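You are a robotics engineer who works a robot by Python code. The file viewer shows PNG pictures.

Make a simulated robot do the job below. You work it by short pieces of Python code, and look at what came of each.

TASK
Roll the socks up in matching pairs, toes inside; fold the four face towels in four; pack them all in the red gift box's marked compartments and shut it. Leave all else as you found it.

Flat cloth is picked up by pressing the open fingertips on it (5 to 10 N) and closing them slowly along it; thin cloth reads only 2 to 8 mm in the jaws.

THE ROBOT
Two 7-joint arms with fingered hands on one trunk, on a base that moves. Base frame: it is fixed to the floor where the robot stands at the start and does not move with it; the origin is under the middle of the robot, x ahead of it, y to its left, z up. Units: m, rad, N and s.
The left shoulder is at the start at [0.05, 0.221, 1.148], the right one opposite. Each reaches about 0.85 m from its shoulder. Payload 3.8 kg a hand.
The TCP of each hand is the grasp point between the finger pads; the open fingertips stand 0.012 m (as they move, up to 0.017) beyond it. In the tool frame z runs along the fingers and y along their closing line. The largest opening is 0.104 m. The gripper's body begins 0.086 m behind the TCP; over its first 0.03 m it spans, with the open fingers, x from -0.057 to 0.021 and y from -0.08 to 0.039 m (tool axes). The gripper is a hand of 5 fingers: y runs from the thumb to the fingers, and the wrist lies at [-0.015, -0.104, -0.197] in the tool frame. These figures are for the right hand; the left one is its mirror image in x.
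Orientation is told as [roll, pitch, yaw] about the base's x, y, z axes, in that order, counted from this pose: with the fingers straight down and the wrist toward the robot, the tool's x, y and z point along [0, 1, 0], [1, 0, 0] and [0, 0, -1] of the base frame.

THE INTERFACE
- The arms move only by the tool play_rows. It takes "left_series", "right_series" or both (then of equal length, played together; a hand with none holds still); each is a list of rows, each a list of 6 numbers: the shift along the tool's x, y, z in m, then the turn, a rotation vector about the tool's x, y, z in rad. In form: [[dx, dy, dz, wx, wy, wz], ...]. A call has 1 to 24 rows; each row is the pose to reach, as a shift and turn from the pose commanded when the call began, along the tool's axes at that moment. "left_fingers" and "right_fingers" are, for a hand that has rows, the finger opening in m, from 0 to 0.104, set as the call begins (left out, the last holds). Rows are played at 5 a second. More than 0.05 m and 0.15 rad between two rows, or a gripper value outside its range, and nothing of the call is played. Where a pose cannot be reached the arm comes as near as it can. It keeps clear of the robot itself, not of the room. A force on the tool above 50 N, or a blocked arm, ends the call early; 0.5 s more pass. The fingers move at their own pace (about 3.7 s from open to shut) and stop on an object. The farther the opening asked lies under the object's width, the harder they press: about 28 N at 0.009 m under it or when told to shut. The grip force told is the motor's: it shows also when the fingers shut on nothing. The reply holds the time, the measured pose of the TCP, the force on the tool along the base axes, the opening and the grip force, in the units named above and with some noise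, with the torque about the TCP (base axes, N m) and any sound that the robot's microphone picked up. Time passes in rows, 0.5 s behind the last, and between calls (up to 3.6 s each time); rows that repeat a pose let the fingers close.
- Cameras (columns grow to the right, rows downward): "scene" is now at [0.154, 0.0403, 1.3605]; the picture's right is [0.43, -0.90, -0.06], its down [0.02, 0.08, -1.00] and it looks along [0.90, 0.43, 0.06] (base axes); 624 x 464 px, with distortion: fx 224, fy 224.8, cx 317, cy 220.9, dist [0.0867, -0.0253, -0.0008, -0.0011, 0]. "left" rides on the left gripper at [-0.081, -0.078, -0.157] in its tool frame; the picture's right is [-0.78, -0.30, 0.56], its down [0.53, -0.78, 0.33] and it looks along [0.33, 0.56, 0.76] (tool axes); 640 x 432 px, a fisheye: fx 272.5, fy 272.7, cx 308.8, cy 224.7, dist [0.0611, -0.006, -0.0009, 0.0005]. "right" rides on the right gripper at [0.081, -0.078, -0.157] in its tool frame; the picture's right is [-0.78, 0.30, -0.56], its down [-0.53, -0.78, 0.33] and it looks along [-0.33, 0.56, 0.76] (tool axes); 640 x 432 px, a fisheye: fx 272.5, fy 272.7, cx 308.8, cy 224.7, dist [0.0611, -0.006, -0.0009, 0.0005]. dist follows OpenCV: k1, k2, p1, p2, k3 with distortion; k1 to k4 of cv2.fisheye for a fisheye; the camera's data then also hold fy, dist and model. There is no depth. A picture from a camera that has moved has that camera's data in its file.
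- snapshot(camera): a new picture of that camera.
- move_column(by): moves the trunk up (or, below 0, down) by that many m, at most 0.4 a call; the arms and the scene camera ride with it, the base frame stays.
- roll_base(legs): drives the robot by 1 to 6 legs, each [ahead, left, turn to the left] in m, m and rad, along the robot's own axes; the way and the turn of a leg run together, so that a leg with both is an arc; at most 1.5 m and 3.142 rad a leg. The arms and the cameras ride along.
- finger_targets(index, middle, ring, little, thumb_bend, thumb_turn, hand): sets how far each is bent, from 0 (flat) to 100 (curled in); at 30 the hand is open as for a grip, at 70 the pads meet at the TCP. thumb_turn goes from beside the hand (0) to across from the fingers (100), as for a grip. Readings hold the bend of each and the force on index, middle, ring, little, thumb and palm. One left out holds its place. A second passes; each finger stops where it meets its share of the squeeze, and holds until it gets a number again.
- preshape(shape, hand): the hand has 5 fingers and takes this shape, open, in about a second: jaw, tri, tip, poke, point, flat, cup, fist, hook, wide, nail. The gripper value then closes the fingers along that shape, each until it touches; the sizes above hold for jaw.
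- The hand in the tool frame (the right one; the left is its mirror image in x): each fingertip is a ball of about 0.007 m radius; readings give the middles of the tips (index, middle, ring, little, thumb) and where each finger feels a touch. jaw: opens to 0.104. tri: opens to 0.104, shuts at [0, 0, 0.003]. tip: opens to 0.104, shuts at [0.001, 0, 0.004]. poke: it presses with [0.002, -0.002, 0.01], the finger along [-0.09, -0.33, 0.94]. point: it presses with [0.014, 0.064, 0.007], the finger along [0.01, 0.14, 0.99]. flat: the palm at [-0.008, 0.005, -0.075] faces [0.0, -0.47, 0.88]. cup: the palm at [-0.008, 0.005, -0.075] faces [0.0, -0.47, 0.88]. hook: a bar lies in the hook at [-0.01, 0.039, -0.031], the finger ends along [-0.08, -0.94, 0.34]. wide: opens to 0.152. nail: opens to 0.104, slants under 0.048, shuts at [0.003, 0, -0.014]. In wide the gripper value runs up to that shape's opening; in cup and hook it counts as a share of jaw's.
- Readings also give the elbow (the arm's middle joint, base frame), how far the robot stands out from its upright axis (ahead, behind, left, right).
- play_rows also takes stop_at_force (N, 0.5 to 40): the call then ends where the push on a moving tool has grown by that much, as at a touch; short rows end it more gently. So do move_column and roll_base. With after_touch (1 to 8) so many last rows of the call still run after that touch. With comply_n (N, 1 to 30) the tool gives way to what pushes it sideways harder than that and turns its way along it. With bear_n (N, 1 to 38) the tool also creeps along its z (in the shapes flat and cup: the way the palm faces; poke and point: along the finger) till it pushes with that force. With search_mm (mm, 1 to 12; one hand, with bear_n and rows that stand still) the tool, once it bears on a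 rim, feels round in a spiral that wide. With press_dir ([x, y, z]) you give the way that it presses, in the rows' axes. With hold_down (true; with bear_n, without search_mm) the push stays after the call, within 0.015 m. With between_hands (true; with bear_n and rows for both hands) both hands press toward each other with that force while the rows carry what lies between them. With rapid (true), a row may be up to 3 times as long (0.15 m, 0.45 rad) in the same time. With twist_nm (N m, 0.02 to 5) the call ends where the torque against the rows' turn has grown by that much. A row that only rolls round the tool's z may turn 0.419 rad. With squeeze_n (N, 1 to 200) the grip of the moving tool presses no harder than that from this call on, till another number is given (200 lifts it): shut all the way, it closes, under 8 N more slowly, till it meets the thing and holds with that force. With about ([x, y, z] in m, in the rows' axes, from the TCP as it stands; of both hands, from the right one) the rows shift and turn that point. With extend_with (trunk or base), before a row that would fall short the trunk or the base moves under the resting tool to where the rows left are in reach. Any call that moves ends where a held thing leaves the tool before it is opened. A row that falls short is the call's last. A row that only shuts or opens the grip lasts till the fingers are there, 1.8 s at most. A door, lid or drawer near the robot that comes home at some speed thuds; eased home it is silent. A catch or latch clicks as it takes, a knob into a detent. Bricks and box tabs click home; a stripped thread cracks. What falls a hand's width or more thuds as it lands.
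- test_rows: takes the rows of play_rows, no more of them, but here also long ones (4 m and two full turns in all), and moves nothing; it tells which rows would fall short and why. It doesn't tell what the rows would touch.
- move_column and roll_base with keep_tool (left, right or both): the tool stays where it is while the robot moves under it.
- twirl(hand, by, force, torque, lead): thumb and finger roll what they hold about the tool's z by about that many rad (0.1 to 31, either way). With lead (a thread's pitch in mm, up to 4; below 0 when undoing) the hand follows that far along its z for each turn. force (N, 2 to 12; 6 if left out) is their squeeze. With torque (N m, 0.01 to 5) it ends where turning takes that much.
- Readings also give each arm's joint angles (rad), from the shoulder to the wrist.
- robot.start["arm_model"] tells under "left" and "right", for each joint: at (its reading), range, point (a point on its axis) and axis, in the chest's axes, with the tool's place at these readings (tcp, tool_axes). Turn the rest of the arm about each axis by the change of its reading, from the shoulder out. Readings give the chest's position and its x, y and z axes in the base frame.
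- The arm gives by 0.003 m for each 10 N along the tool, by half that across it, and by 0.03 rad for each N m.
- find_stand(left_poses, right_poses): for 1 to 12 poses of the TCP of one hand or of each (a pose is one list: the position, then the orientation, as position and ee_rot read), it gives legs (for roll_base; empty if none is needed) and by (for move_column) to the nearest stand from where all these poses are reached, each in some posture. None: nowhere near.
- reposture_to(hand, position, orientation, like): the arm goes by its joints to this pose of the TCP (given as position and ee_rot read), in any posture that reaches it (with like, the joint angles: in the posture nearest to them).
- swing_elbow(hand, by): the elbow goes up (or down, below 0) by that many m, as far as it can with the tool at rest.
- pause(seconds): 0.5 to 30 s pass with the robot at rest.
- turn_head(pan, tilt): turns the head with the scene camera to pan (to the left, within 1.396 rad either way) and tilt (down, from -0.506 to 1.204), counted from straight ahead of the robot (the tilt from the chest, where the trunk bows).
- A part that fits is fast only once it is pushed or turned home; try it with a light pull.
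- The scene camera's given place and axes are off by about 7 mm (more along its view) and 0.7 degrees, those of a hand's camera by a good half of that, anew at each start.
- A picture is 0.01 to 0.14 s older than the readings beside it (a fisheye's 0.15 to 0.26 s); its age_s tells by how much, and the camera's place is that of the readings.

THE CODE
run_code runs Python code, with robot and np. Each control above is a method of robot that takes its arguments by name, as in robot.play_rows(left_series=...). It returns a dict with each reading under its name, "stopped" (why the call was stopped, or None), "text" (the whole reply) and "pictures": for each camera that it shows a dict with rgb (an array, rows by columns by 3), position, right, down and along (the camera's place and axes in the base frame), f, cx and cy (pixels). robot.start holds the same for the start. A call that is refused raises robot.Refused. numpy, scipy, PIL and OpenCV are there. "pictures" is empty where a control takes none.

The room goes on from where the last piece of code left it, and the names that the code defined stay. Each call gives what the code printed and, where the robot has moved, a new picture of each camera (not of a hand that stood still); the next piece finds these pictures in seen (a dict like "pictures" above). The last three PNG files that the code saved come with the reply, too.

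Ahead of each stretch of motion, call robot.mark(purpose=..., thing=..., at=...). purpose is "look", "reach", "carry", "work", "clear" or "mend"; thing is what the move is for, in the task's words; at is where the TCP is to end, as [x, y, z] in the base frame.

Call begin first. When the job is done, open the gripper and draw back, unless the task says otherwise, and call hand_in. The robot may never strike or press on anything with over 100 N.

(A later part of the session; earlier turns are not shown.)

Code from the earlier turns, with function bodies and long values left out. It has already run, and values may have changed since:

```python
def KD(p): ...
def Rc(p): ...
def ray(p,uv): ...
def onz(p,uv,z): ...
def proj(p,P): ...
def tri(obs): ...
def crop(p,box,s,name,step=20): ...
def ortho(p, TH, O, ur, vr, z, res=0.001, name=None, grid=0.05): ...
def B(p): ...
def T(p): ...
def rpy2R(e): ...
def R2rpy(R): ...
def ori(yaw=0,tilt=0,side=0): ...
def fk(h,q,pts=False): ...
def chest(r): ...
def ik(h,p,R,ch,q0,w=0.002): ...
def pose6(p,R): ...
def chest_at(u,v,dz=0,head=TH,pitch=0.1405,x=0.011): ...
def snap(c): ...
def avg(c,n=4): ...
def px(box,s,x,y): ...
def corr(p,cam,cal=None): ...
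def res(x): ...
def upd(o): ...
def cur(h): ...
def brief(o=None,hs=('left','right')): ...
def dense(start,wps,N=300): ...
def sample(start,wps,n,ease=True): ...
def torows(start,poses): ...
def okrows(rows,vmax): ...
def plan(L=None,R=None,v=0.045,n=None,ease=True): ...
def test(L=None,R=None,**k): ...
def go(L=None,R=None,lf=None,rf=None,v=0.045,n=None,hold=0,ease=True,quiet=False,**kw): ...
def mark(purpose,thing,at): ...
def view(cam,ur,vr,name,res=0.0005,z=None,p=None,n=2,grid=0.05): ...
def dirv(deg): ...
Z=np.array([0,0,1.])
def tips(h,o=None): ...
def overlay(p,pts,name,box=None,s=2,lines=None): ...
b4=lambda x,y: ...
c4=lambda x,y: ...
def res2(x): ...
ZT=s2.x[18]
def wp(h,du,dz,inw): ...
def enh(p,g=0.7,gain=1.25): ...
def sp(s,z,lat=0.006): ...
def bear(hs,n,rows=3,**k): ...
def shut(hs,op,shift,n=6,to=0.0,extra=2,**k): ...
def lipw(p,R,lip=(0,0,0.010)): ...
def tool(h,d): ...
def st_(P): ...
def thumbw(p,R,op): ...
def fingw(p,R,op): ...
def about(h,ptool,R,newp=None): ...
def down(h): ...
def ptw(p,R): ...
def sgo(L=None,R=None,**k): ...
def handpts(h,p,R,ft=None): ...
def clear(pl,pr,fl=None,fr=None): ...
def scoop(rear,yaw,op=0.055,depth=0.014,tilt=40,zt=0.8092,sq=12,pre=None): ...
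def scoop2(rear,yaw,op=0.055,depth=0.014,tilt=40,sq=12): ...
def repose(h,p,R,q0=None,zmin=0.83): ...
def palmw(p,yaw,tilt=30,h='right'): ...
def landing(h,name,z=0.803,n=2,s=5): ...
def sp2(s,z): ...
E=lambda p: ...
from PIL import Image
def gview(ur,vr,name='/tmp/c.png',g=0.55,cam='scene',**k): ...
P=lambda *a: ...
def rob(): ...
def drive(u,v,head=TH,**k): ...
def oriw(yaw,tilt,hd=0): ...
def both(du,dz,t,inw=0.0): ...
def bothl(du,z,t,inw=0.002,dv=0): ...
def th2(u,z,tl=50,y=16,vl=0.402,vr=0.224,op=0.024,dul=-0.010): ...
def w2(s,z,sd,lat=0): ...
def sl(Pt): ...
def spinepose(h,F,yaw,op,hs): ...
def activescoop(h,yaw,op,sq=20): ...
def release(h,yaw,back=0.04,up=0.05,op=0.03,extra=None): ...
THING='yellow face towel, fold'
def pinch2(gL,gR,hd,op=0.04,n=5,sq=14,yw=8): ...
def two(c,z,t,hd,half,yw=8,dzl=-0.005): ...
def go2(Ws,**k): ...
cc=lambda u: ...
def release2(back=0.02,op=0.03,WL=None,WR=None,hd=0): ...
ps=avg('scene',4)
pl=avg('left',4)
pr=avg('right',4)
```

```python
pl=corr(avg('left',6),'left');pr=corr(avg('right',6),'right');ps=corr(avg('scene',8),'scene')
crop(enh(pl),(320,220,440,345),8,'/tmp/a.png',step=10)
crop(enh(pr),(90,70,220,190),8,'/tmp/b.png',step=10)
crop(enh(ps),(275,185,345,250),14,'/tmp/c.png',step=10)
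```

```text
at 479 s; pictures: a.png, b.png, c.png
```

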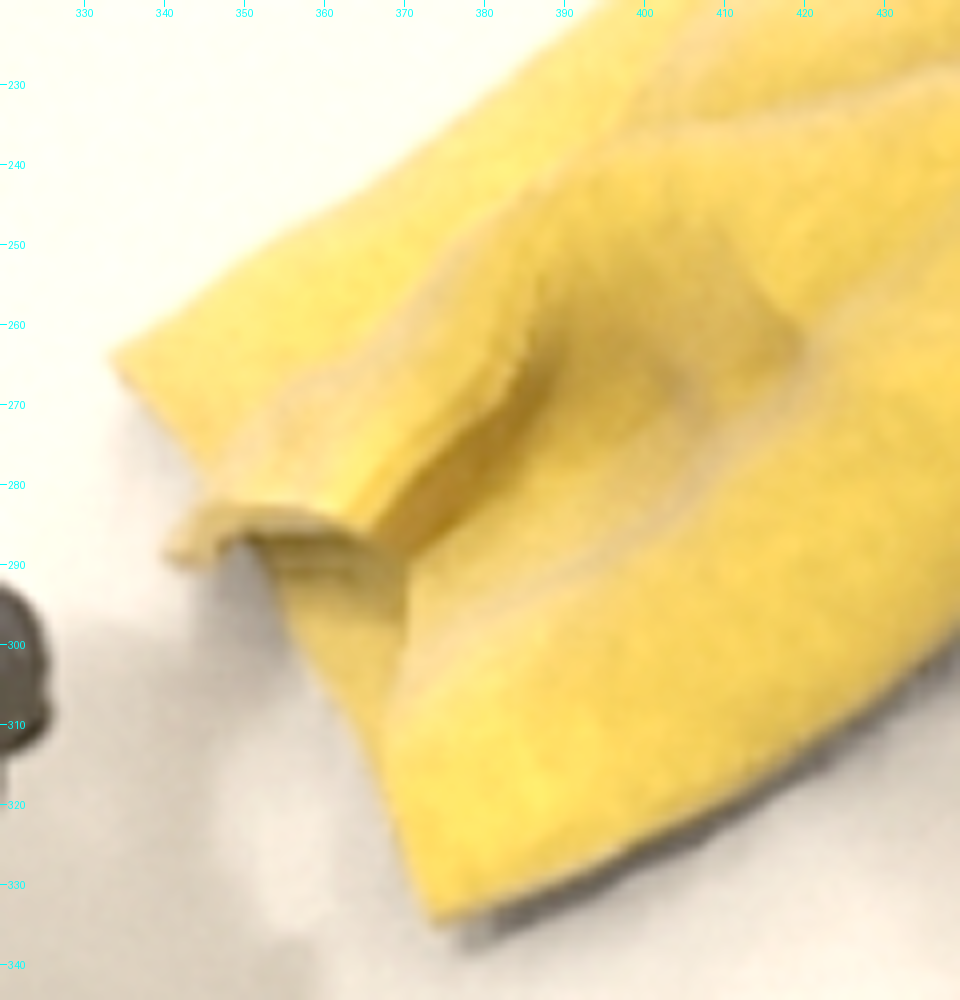

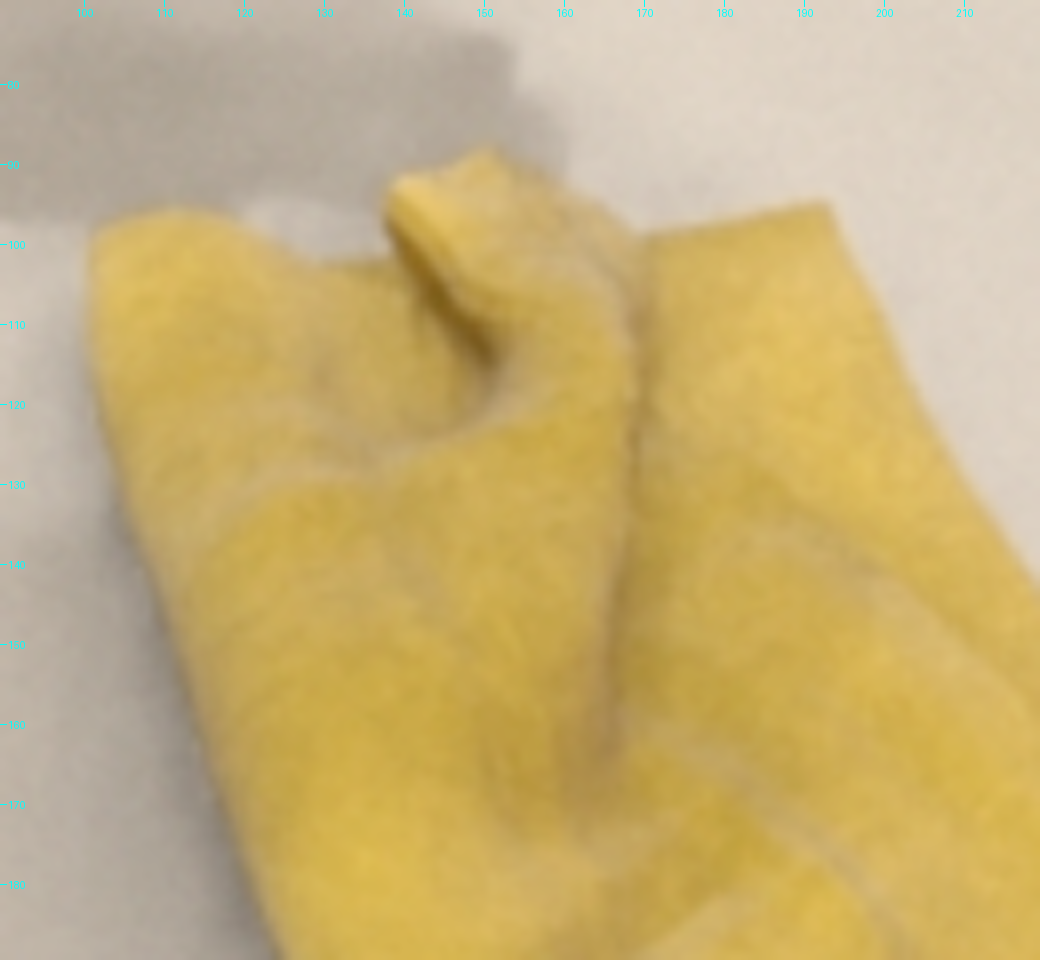

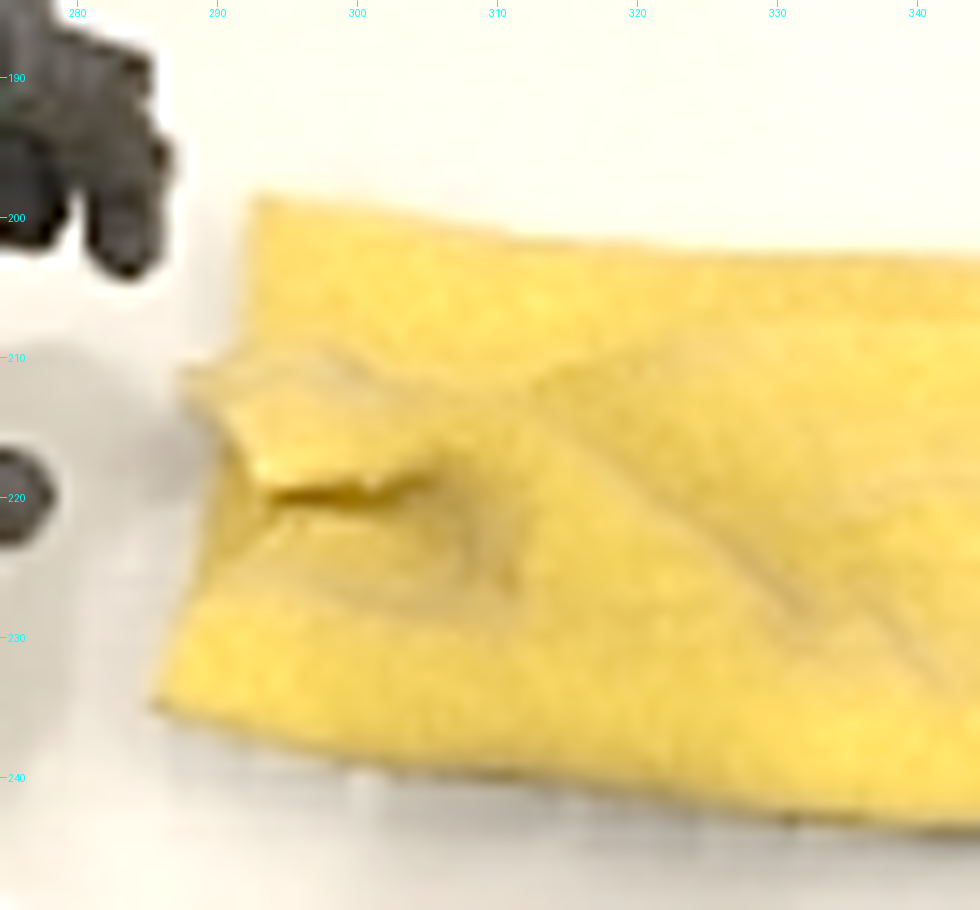

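```python
for nm,a,b,c in [('corner',(340.5,289),(150.5,88),(287,211)),('bend',(366,286),(137.5,93),(293.5,219)),('lowcorner',(333,264),(193,95),(292.5,198.5)),('spine',(374,335),(101,100),(285,235)),('inner',(386,263),(150,109),(304,218))]:
    X,e=tri([(pl,a),(pr,b),(ps,c)]);print(nm,T(X).round(4),e, T(tri([(pl,a),(ps,c)])[0]).round(4))
print(tips('left'))
print(ZT)
```

```text
corner [0.7876 0.1316 0.8107] [0.0018, 0.0016, 0.0014] [0.7947 0.1331 0.8031]
bend [0.7553 0.1072 0.8212] [0.0029, 0.0046, 0.0019] [0.7592 0.1077 0.814 ]
lowcorner [0.8543 0.1282 0.7975] [0.0014, 0.0048, 0.0045] [0.8433 0.1264 0.8033]
spine [0.72   0.1263 0.7999] [0.0019, 0.0048, 0.0034] [0.7184 0.1258 0.7981]
inner [0.7612 0.08   0.821 ] [0.0017, 0.0035, 0.0019] [0.7606 0.0797 0.8191]
[[0.7386 0.119  0.8984]
 [0.7438 0.1345 0.8982]
 [0.7469 0.152  0.9013]
 [0.7454 0.1662 0.9134]
 [0.7025 0.1354 0.8765]]
0.7972706686820416
at 479 s; pictures: none, as the robot has not moved
```

```python
op=0.06;Rk=ori(-8,32)
mark('mend',THING,thumbw(P(0.80,0.10,0.816),Rk,op)[0])
o=sgo(L=[thumbw(P(0.735,0.102,0.838),Rk,op),thumbw(P(0.742,0.100,0.8175),Rk,op)],lf=op,v=0.02,quiet=True)
print(tips('left')[4])
o=sgo(L=[thumbw(P(0.76,0.100,0.8160),Rk,op),thumbw(P(0.80,0.100,0.8160),Rk,op)],v=0.012)
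print(tips('left')[4])
pl=avg('left',3);pr=avg('right',3)
crop(enh(pl),(240,180,480,380),4,'/tmp/a.png')
crop(enh(pr),(60,20,360,260),4,'/tmp/b.png')
```

```text
[0.7406 0.1001 0.817 ]
t 482.6 stopped: None
  left [0.8297 0.0966 0.8384] yaw -8 z [ 0.52 -0.07 -0.85] F [-0.6 -0.1  0. ] open 0.0592 grip 0.1 ff [0.1, 0.0, 0.0, 0.0, 0.0, 0.0] q [ 0.77  0.76 -1.1   1.92 -0.21 -0.92  1.29]
   > left joints allow a turn about the tool's z of: [1.396, -2.618]
[0.799  0.1005 0.8165]
at 483 s; pictures: scene, left, a.png, b.png
```

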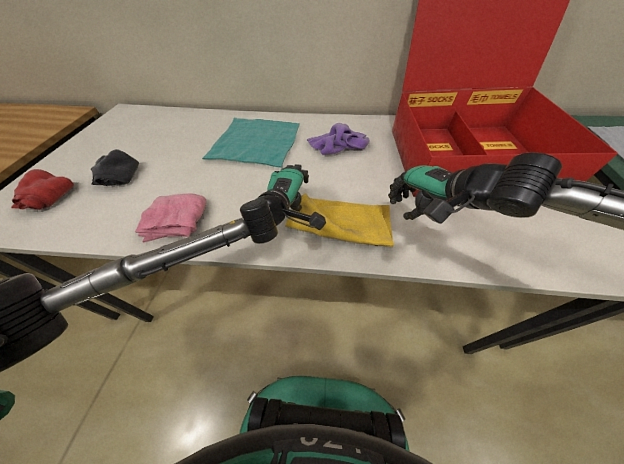

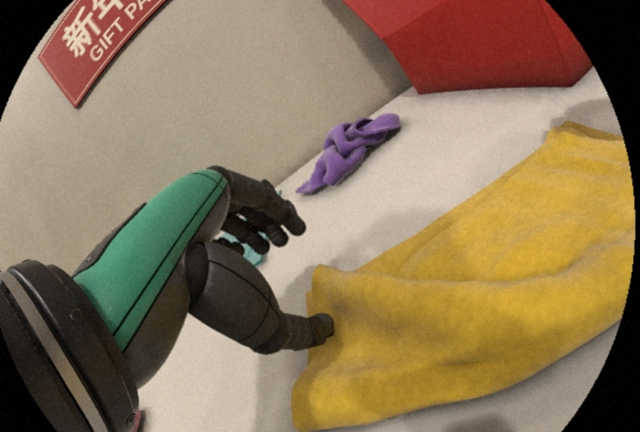

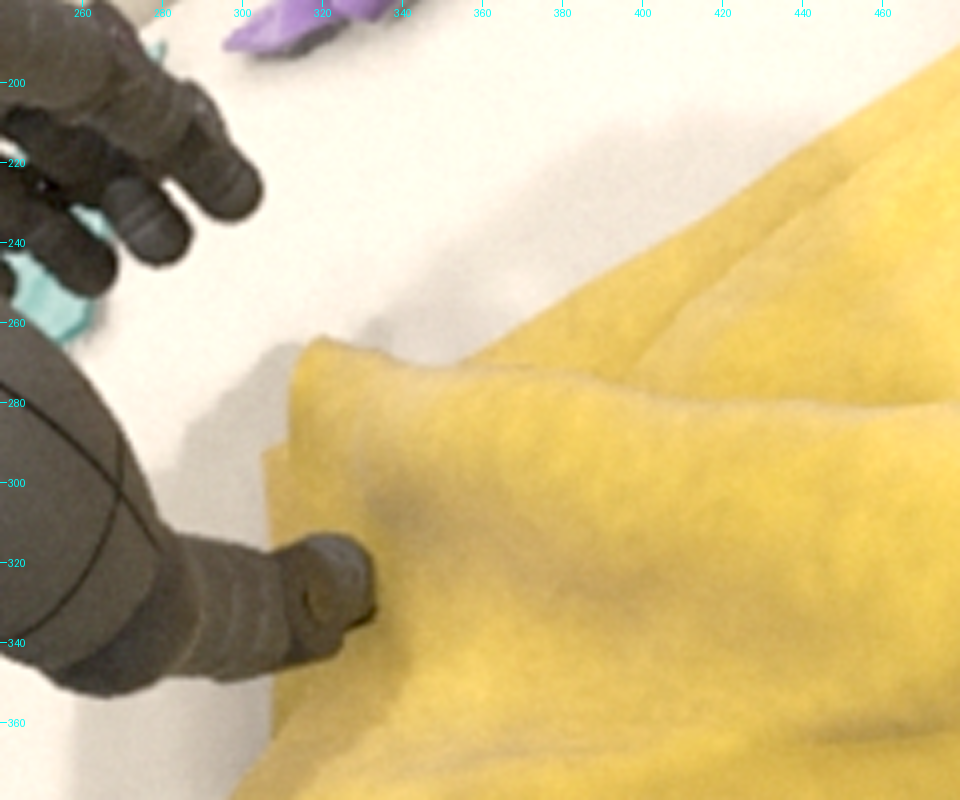

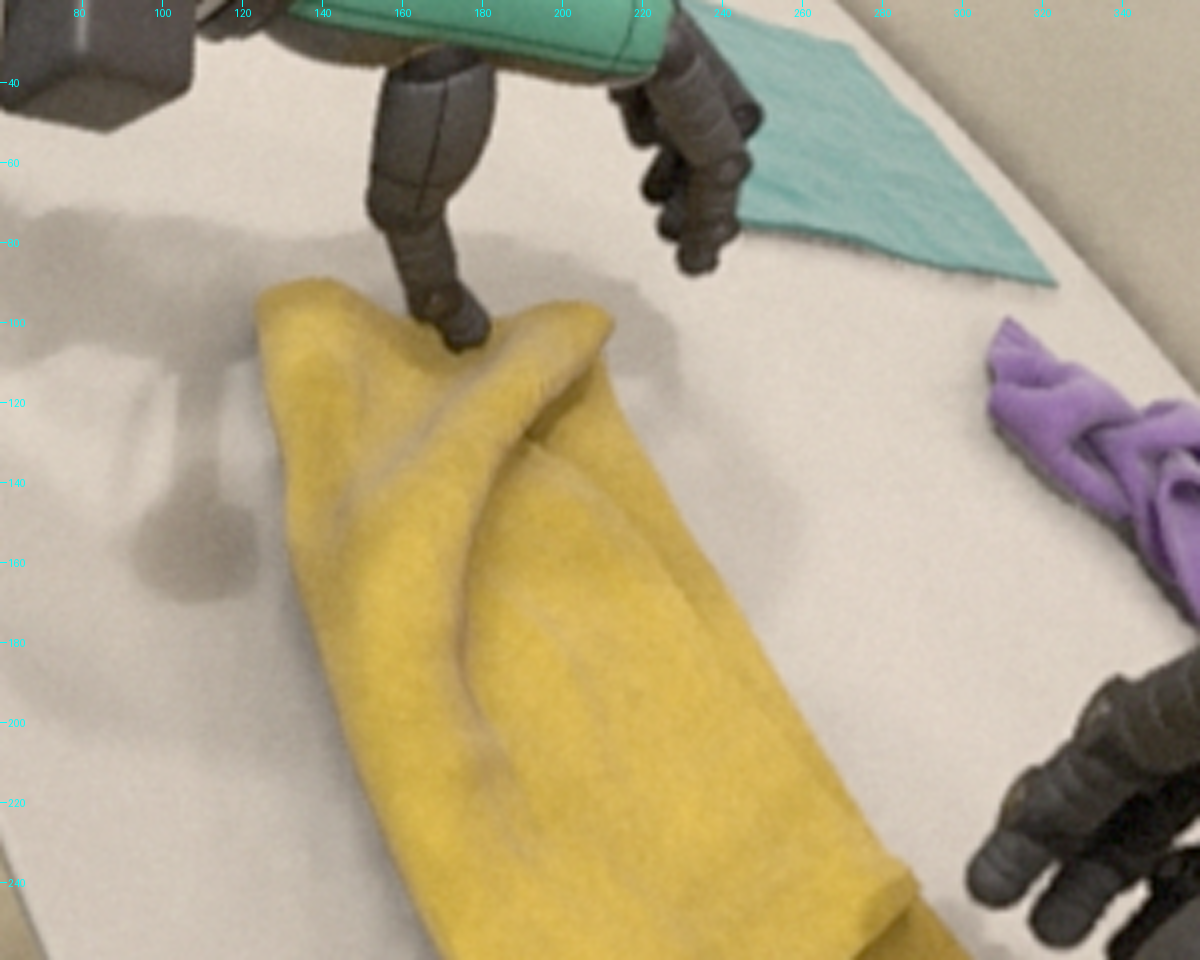

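```python
mark('mend',THING,thumbw(P(0.76,0.10,0.815),Rk,op)[0])
o=sgo(L=[thumbw(P(0.79,0.100,0.8145),Rk,op),thumbw(P(0.762,0.100,0.8145),Rk,op)],v=0.009)
print(tips('left')[4])
pl=avg('left',3);pr=avg('right',3)
crop(enh(pl),(240,180,480,380),4,'/tmp/a.png')
crop(enh(pr),(60,20,360,260),4,'/tmp/b.png')
```

```text
t 484.5 stopped: None
  left [0.7911 0.0958 0.8373] yaw -8 z [ 0.53 -0.07 -0.85] F [-0.1 -0.1  0. ] open 0.059 grip 0.0 ff [0.0, 0.0, 0.1, 0.0, 0.0, 0.1] q [ 0.71  0.83 -1.11  2.06 -0.28 -0.97  1.33]
   > left joints allow a turn about the tool's z of: [1.396, -2.269]
[0.7607 0.0999 0.815 ]
at 484 s; pictures: scene, left, a.png, b.png
```

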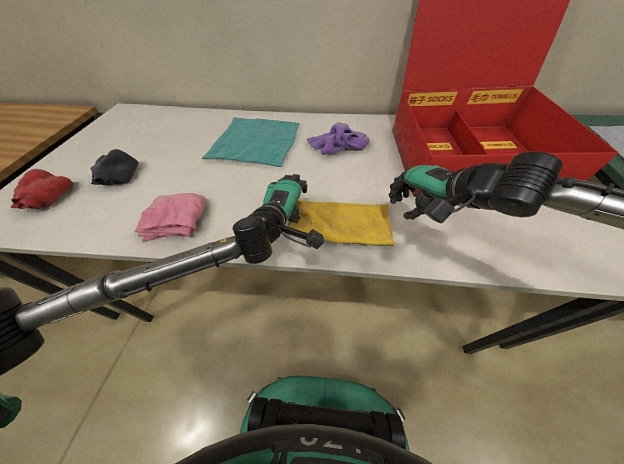

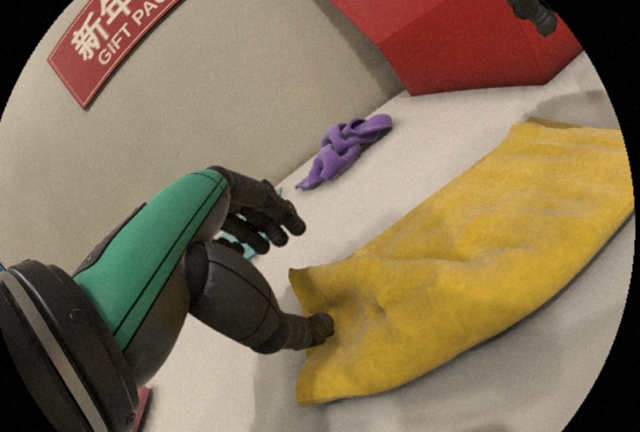

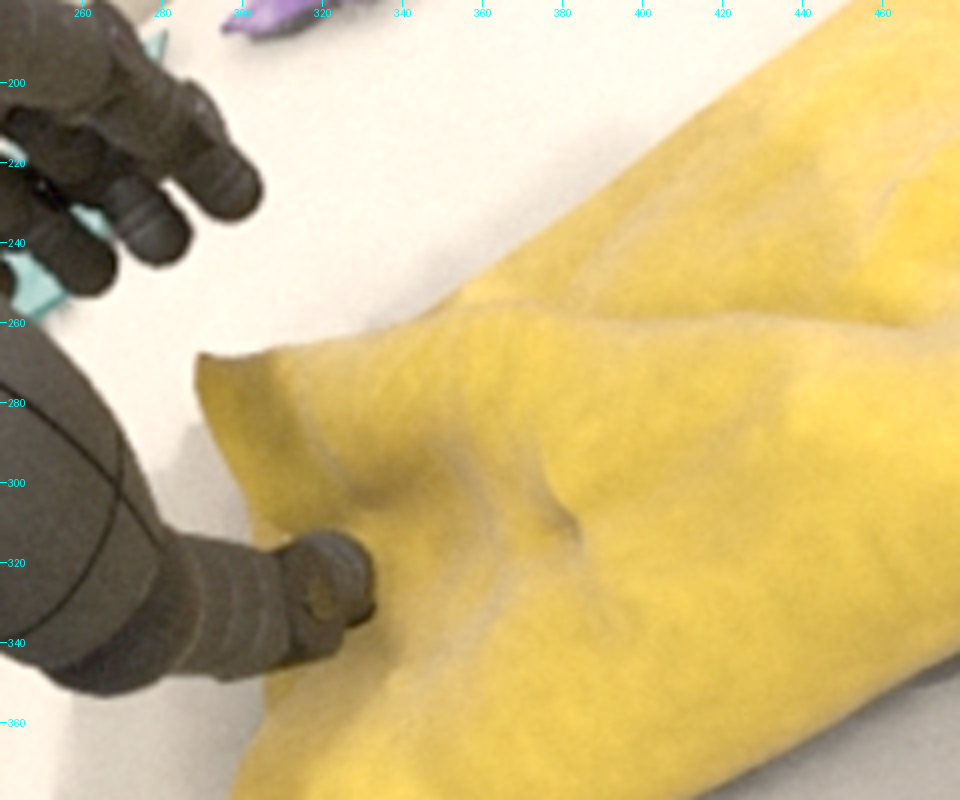

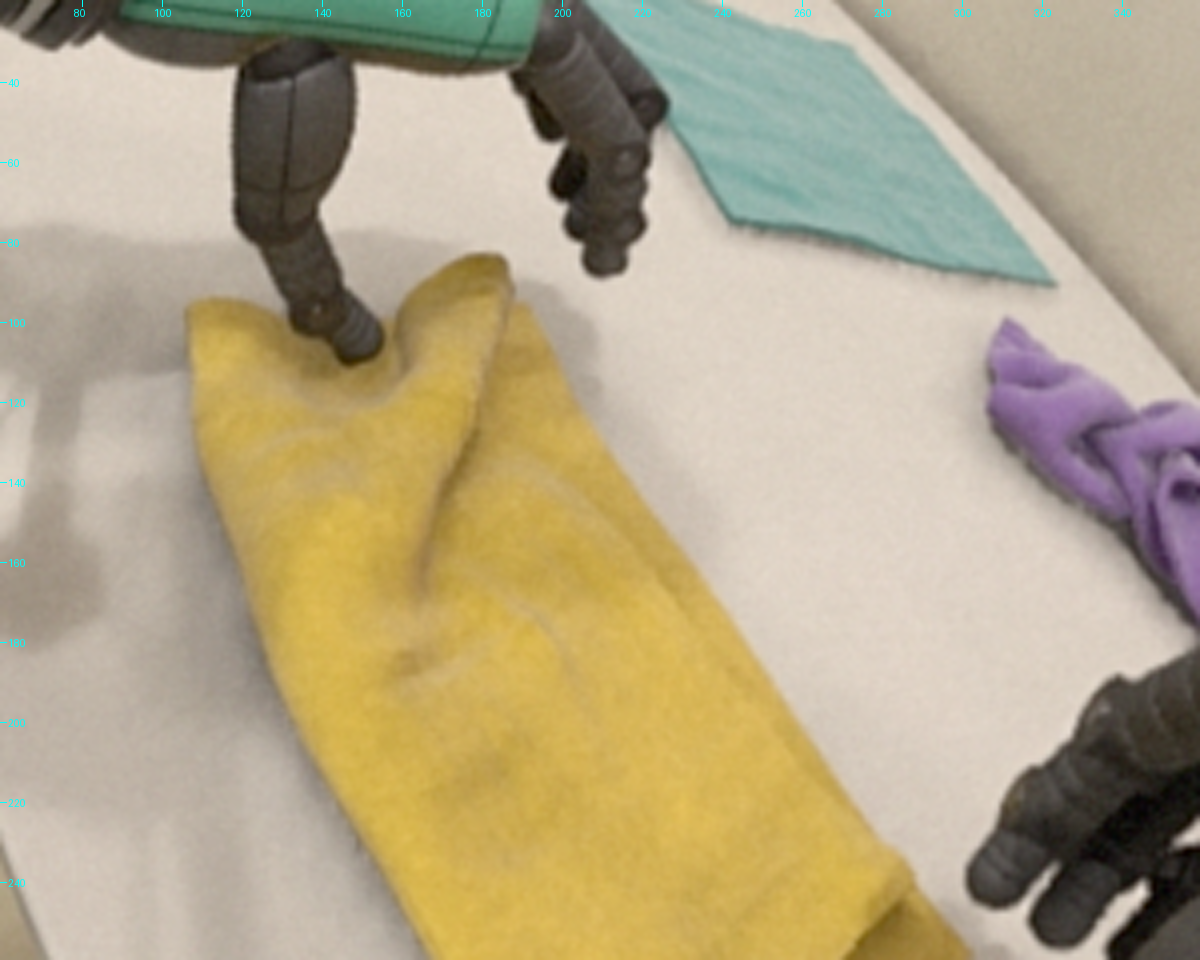

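```python
THING='yellow face towel, second fold'
WL=[(cur('left')[0]+P(-0.005,0.0,0.035),cur('left')[1]),(P(0.78,0.20,0.93),ori(-15,15)),(P(0.80,0.30,0.96),ori(-15,5))]
WR=[(P(0.765,-0.10,0.90),ori(55,5)),(P(0.768,-0.03,0.885),ori(85,0)),(P(0.768,-0.012,0.865),ori(90,0))]
test(L=WL,R=WR)
sl=sample(cur('left'),WL,12);sr=sample(cur('right'),WR,12)
print([clear(a,b)[0] for a,b in zip(sl,sr)])
```

```text
10 rows: every row is in reach
left fingertips at the last pose, as now bent (base frame): [[0.538, 0.698, 0.958], [0.533, 0.714, 0.958], [0.529, 0.729, 0.962], [0.524, 0.745, 0.975], [0.466, 0.68, 0.953]]
right fingertips at the last pose, as now bent (base frame): [[0.629, 0.429, 0.861], [0.643, 0.438, 0.861], [0.657, 0.448, 0.865], [0.667, 0.458, 0.877], [0.659, 0.395, 0.862]]
[np.float64(0.143), np.float64(0.137), np.float64(0.135), np.float64(0.149), np.float64(0.173), np.float64(0.194), np.float64(0.206), np.float64(0.214), np.float64(0.217), np.float64(0.22), np.float64(0.222), np.float64(0.223)]
at 484 s; pictures: scene
```

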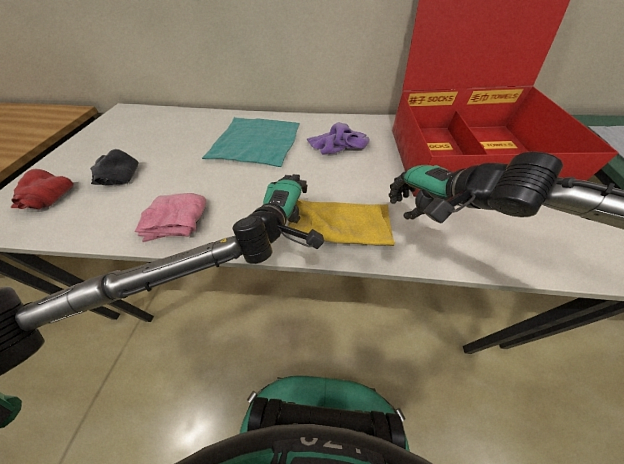

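```python
mark('reach',THING,P(0.768,-0.012,0.82))
o=sgo(L=WL,R=WR,rf=0.05,v=0.04)
gview((0.62,0.95),(-0.25,0.25),name='/tmp/c.png',g=0.8)
gview((0.62,0.95),(-0.25,0.25),name='/tmp/a.png',g=0.8,cam='right')
gview((0.62,0.95),(-0.25,0.25),name='/tmp/b.png',g=0.8,cam='left')
```

```text
t 486.8 stopped: None
  left [0.8002 0.2998 0.9593] yaw -15 z [ 0.09 -0.03 -1.  ] F [-0.4 -0.   0.1] open 0.059 grip 0.2 ff [0.0, 0.0, 0.1, 0.0, 0.1, 0.0] q [ 1.11  1.3  -0.91  1.91  1.22 -1.    0.34]
  right [ 0.7671 -0.0111  0.8651] yaw 90 z [-0. -0. -1.] F [ 0.8 -0.4  0.8] open 0.0486 grip 0.0 ff [0.0, 0.0, 0.0, 0.1, 0.0, 0.1] q [ 1.46  0.55 -1.47  1.44  1.82 -1.04 -0.82]
   > left joints allow a turn about the tool's z of: [2.967, -2.793]
   > right joints allow a turn about the tool's z of: [3.665, -1.571]
at 487 s; pictures: scene, right, left, c.png, a.png, b.png
```

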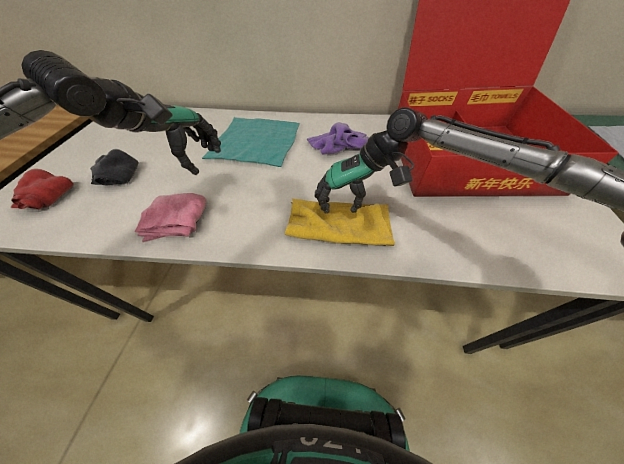

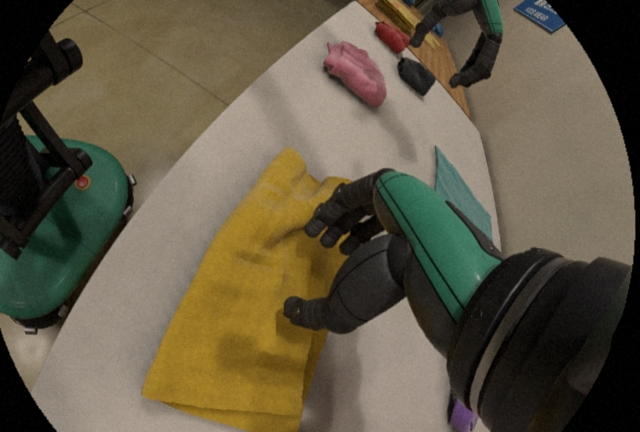

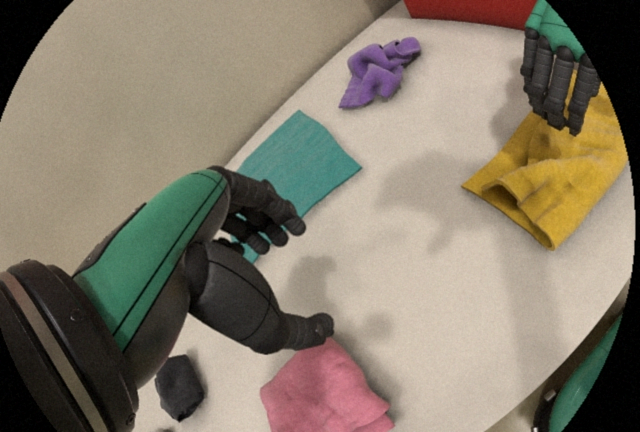

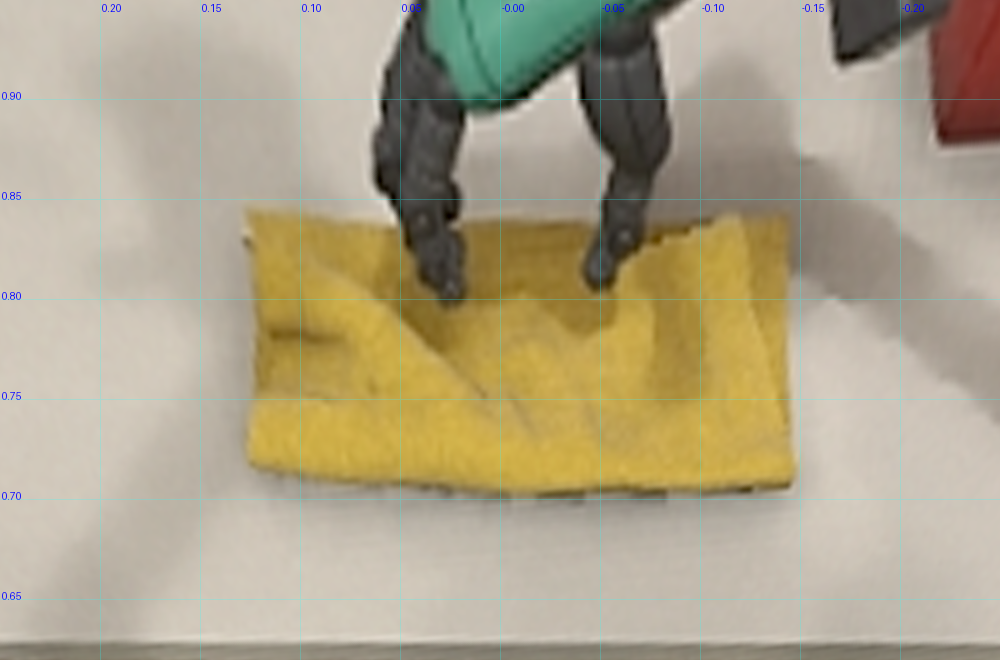

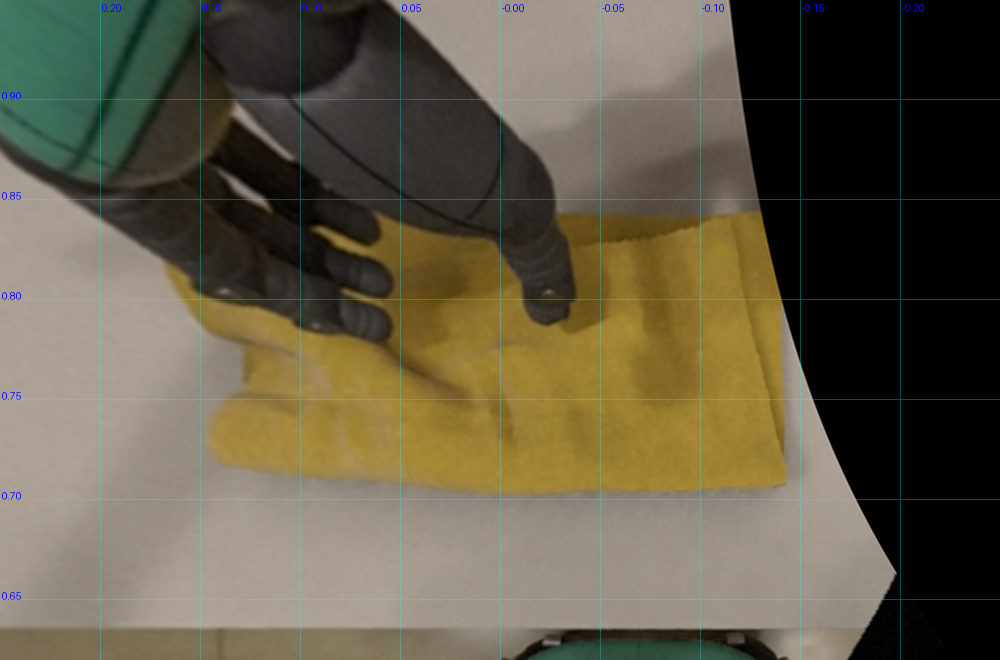

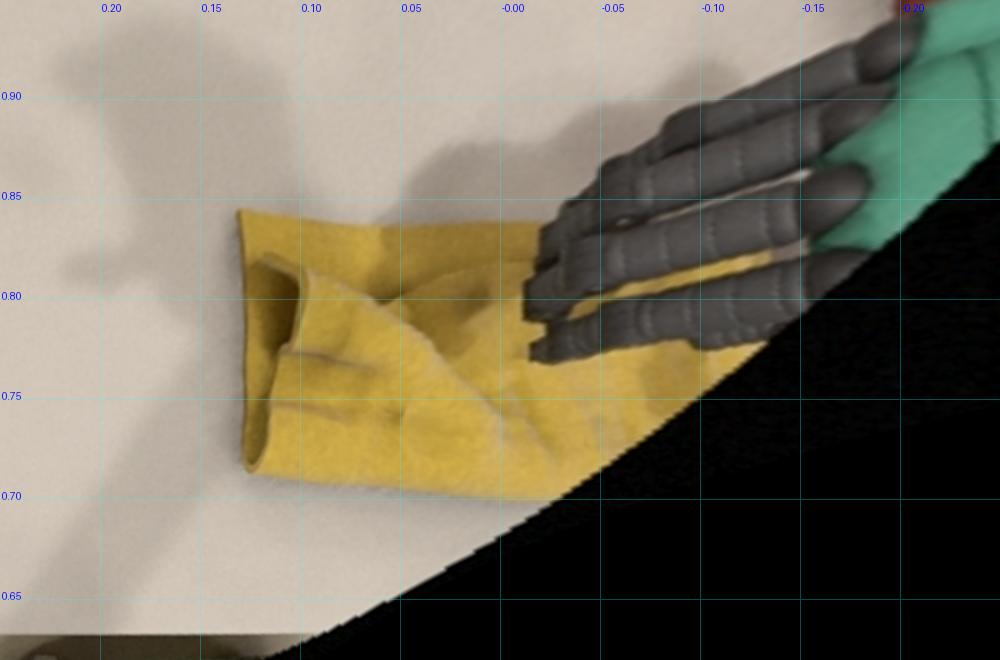

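```python
g=P(0.767,-0.007,0)
o=sgo(R=[(g+Z*0.845,ori(90,0)),(g+Z*0.8225,ori(90,0))],v=0.015,quiet=True)
mark('work',THING,g+Z*0.82)
o=bear(('right',),6,4);print(tips('right').round(4))
o=shut(('right',),0.05,0.0,n=6,extra=4,squeeze_n=24);brief(o,['right'])
pl=avg('left',3);pr=avg('right',3)
crop(enh(pl),(430,40,640,270),4,'/tmp/a.png')
crop(enh(pr),(130,130,430,432),3,'/tmp/b.png')
```

```text
[[ 0.7615  0.0247  0.8162]
 [ 0.7793  0.0246  0.8163]
 [ 0.7957  0.0252  0.8202]
 [ 0.81    0.0265  0.8324]
 [ 0.7674 -0.0398  0.8168]]
t 495.0 stopped: None
  right [ 0.7675 -0.0071  0.8218] yaw 90 z [ 0.01  0.   -1.  ] F [ 1.2 -0.6  5.7] open 0.0 grip 23.8 ff [0.0, 0.1, 0.1, 0.1, 0.1, 0.1] q [ 1.4   0.52 -1.5   1.4   1.79 -0.96 -0.86]
   > right joints allow a turn about the tool's z of: [3.84, -1.222]
at 495 s; pictures: scene, right, a.png, b.png
```

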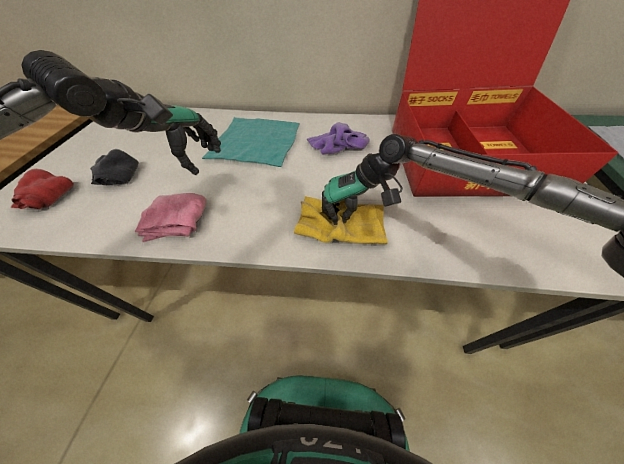

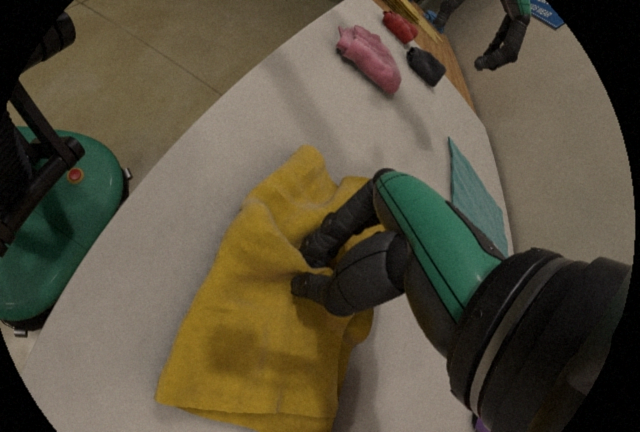

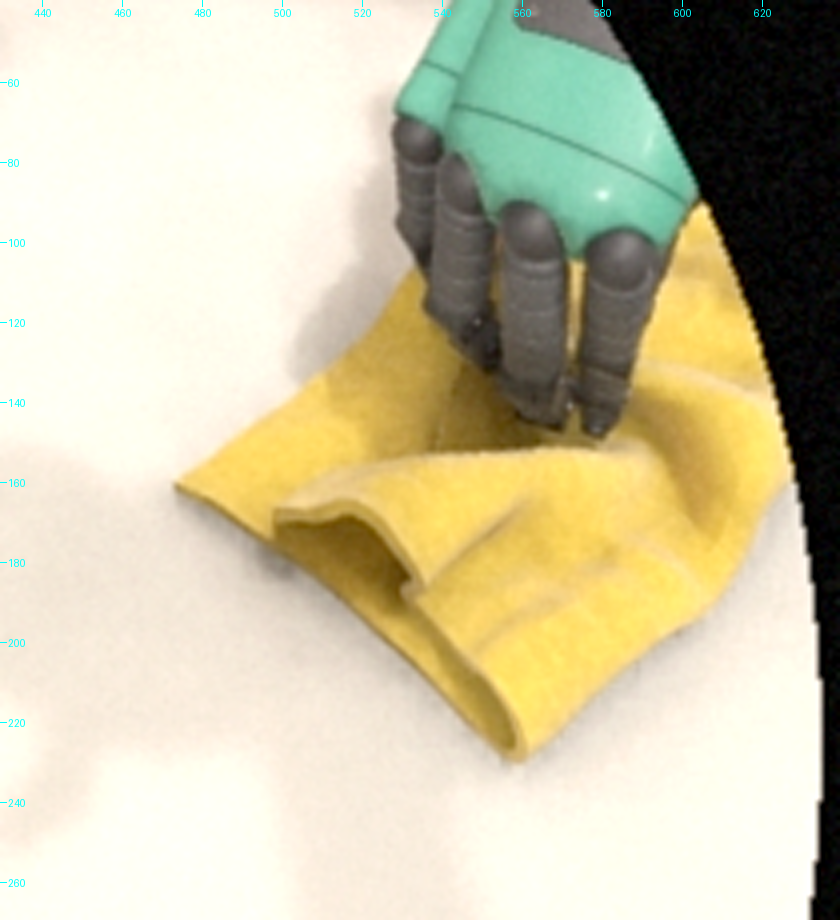

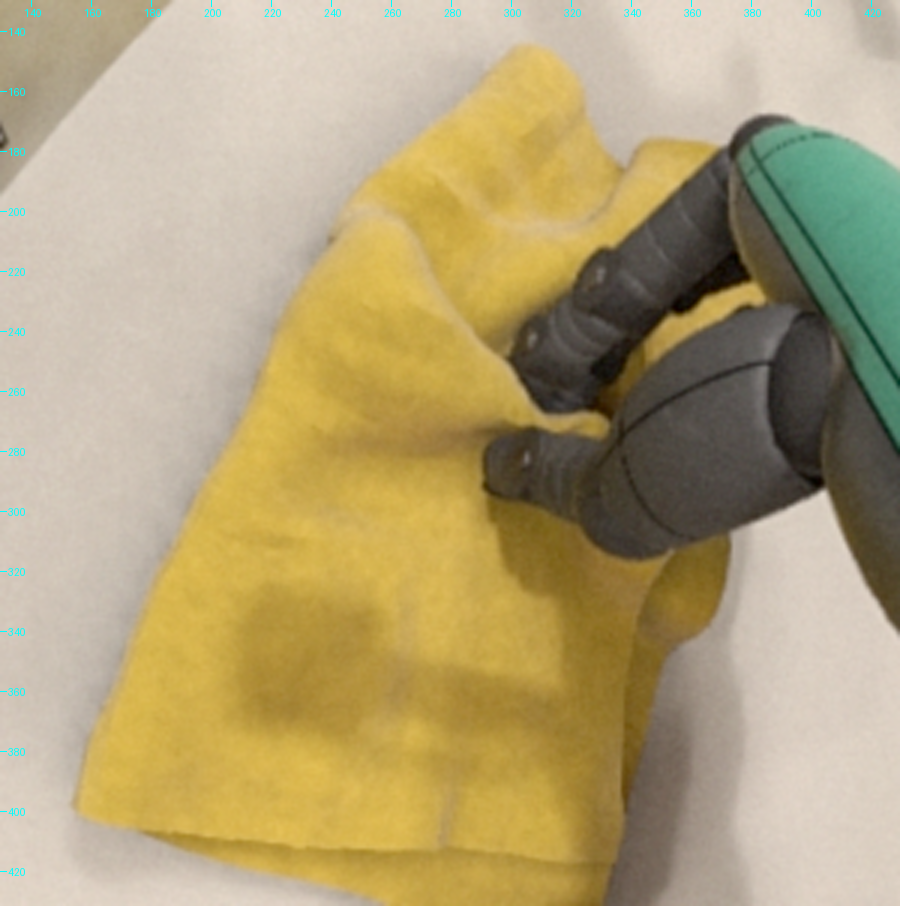

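```python
mark('work',THING,P(0.767,-0.02,0.975))
o=sgo(R=[(P(0.767,-0.007,0.87),ori(90,0)),(P(0.767,-0.015,0.975),ori(90,0))],v=0.025)
pl=avg('left',3);pr=avg('right',3);ps=avg('scene',4)
crop(enh(pl),(430,0,640,230),4,'/tmp/a.png')
crop(enh(pr),(130,130,430,432),3,'/tmp/b.png')
crop(enh(ps),(280,110,420,250),7,'/tmp/c.png')
```

```text
t 497.2 stopped: None
  right [ 0.7674 -0.0153  0.9718] yaw 90 z [-0.01  0.   -1.  ] F [ 0.1 -0.2  0.3] open 0.0 grip 24.3 ff [0.0, 0.0, 0.0, 0.0, 0.1, 0.1] q [ 1.6   0.57 -1.37  1.48  1.89 -1.2  -0.72]
   > right joints allow a turn about the tool's z of: [3.84, -1.396]
at 500 s; pictures: scene, right, a.png, b.png, c.png
```

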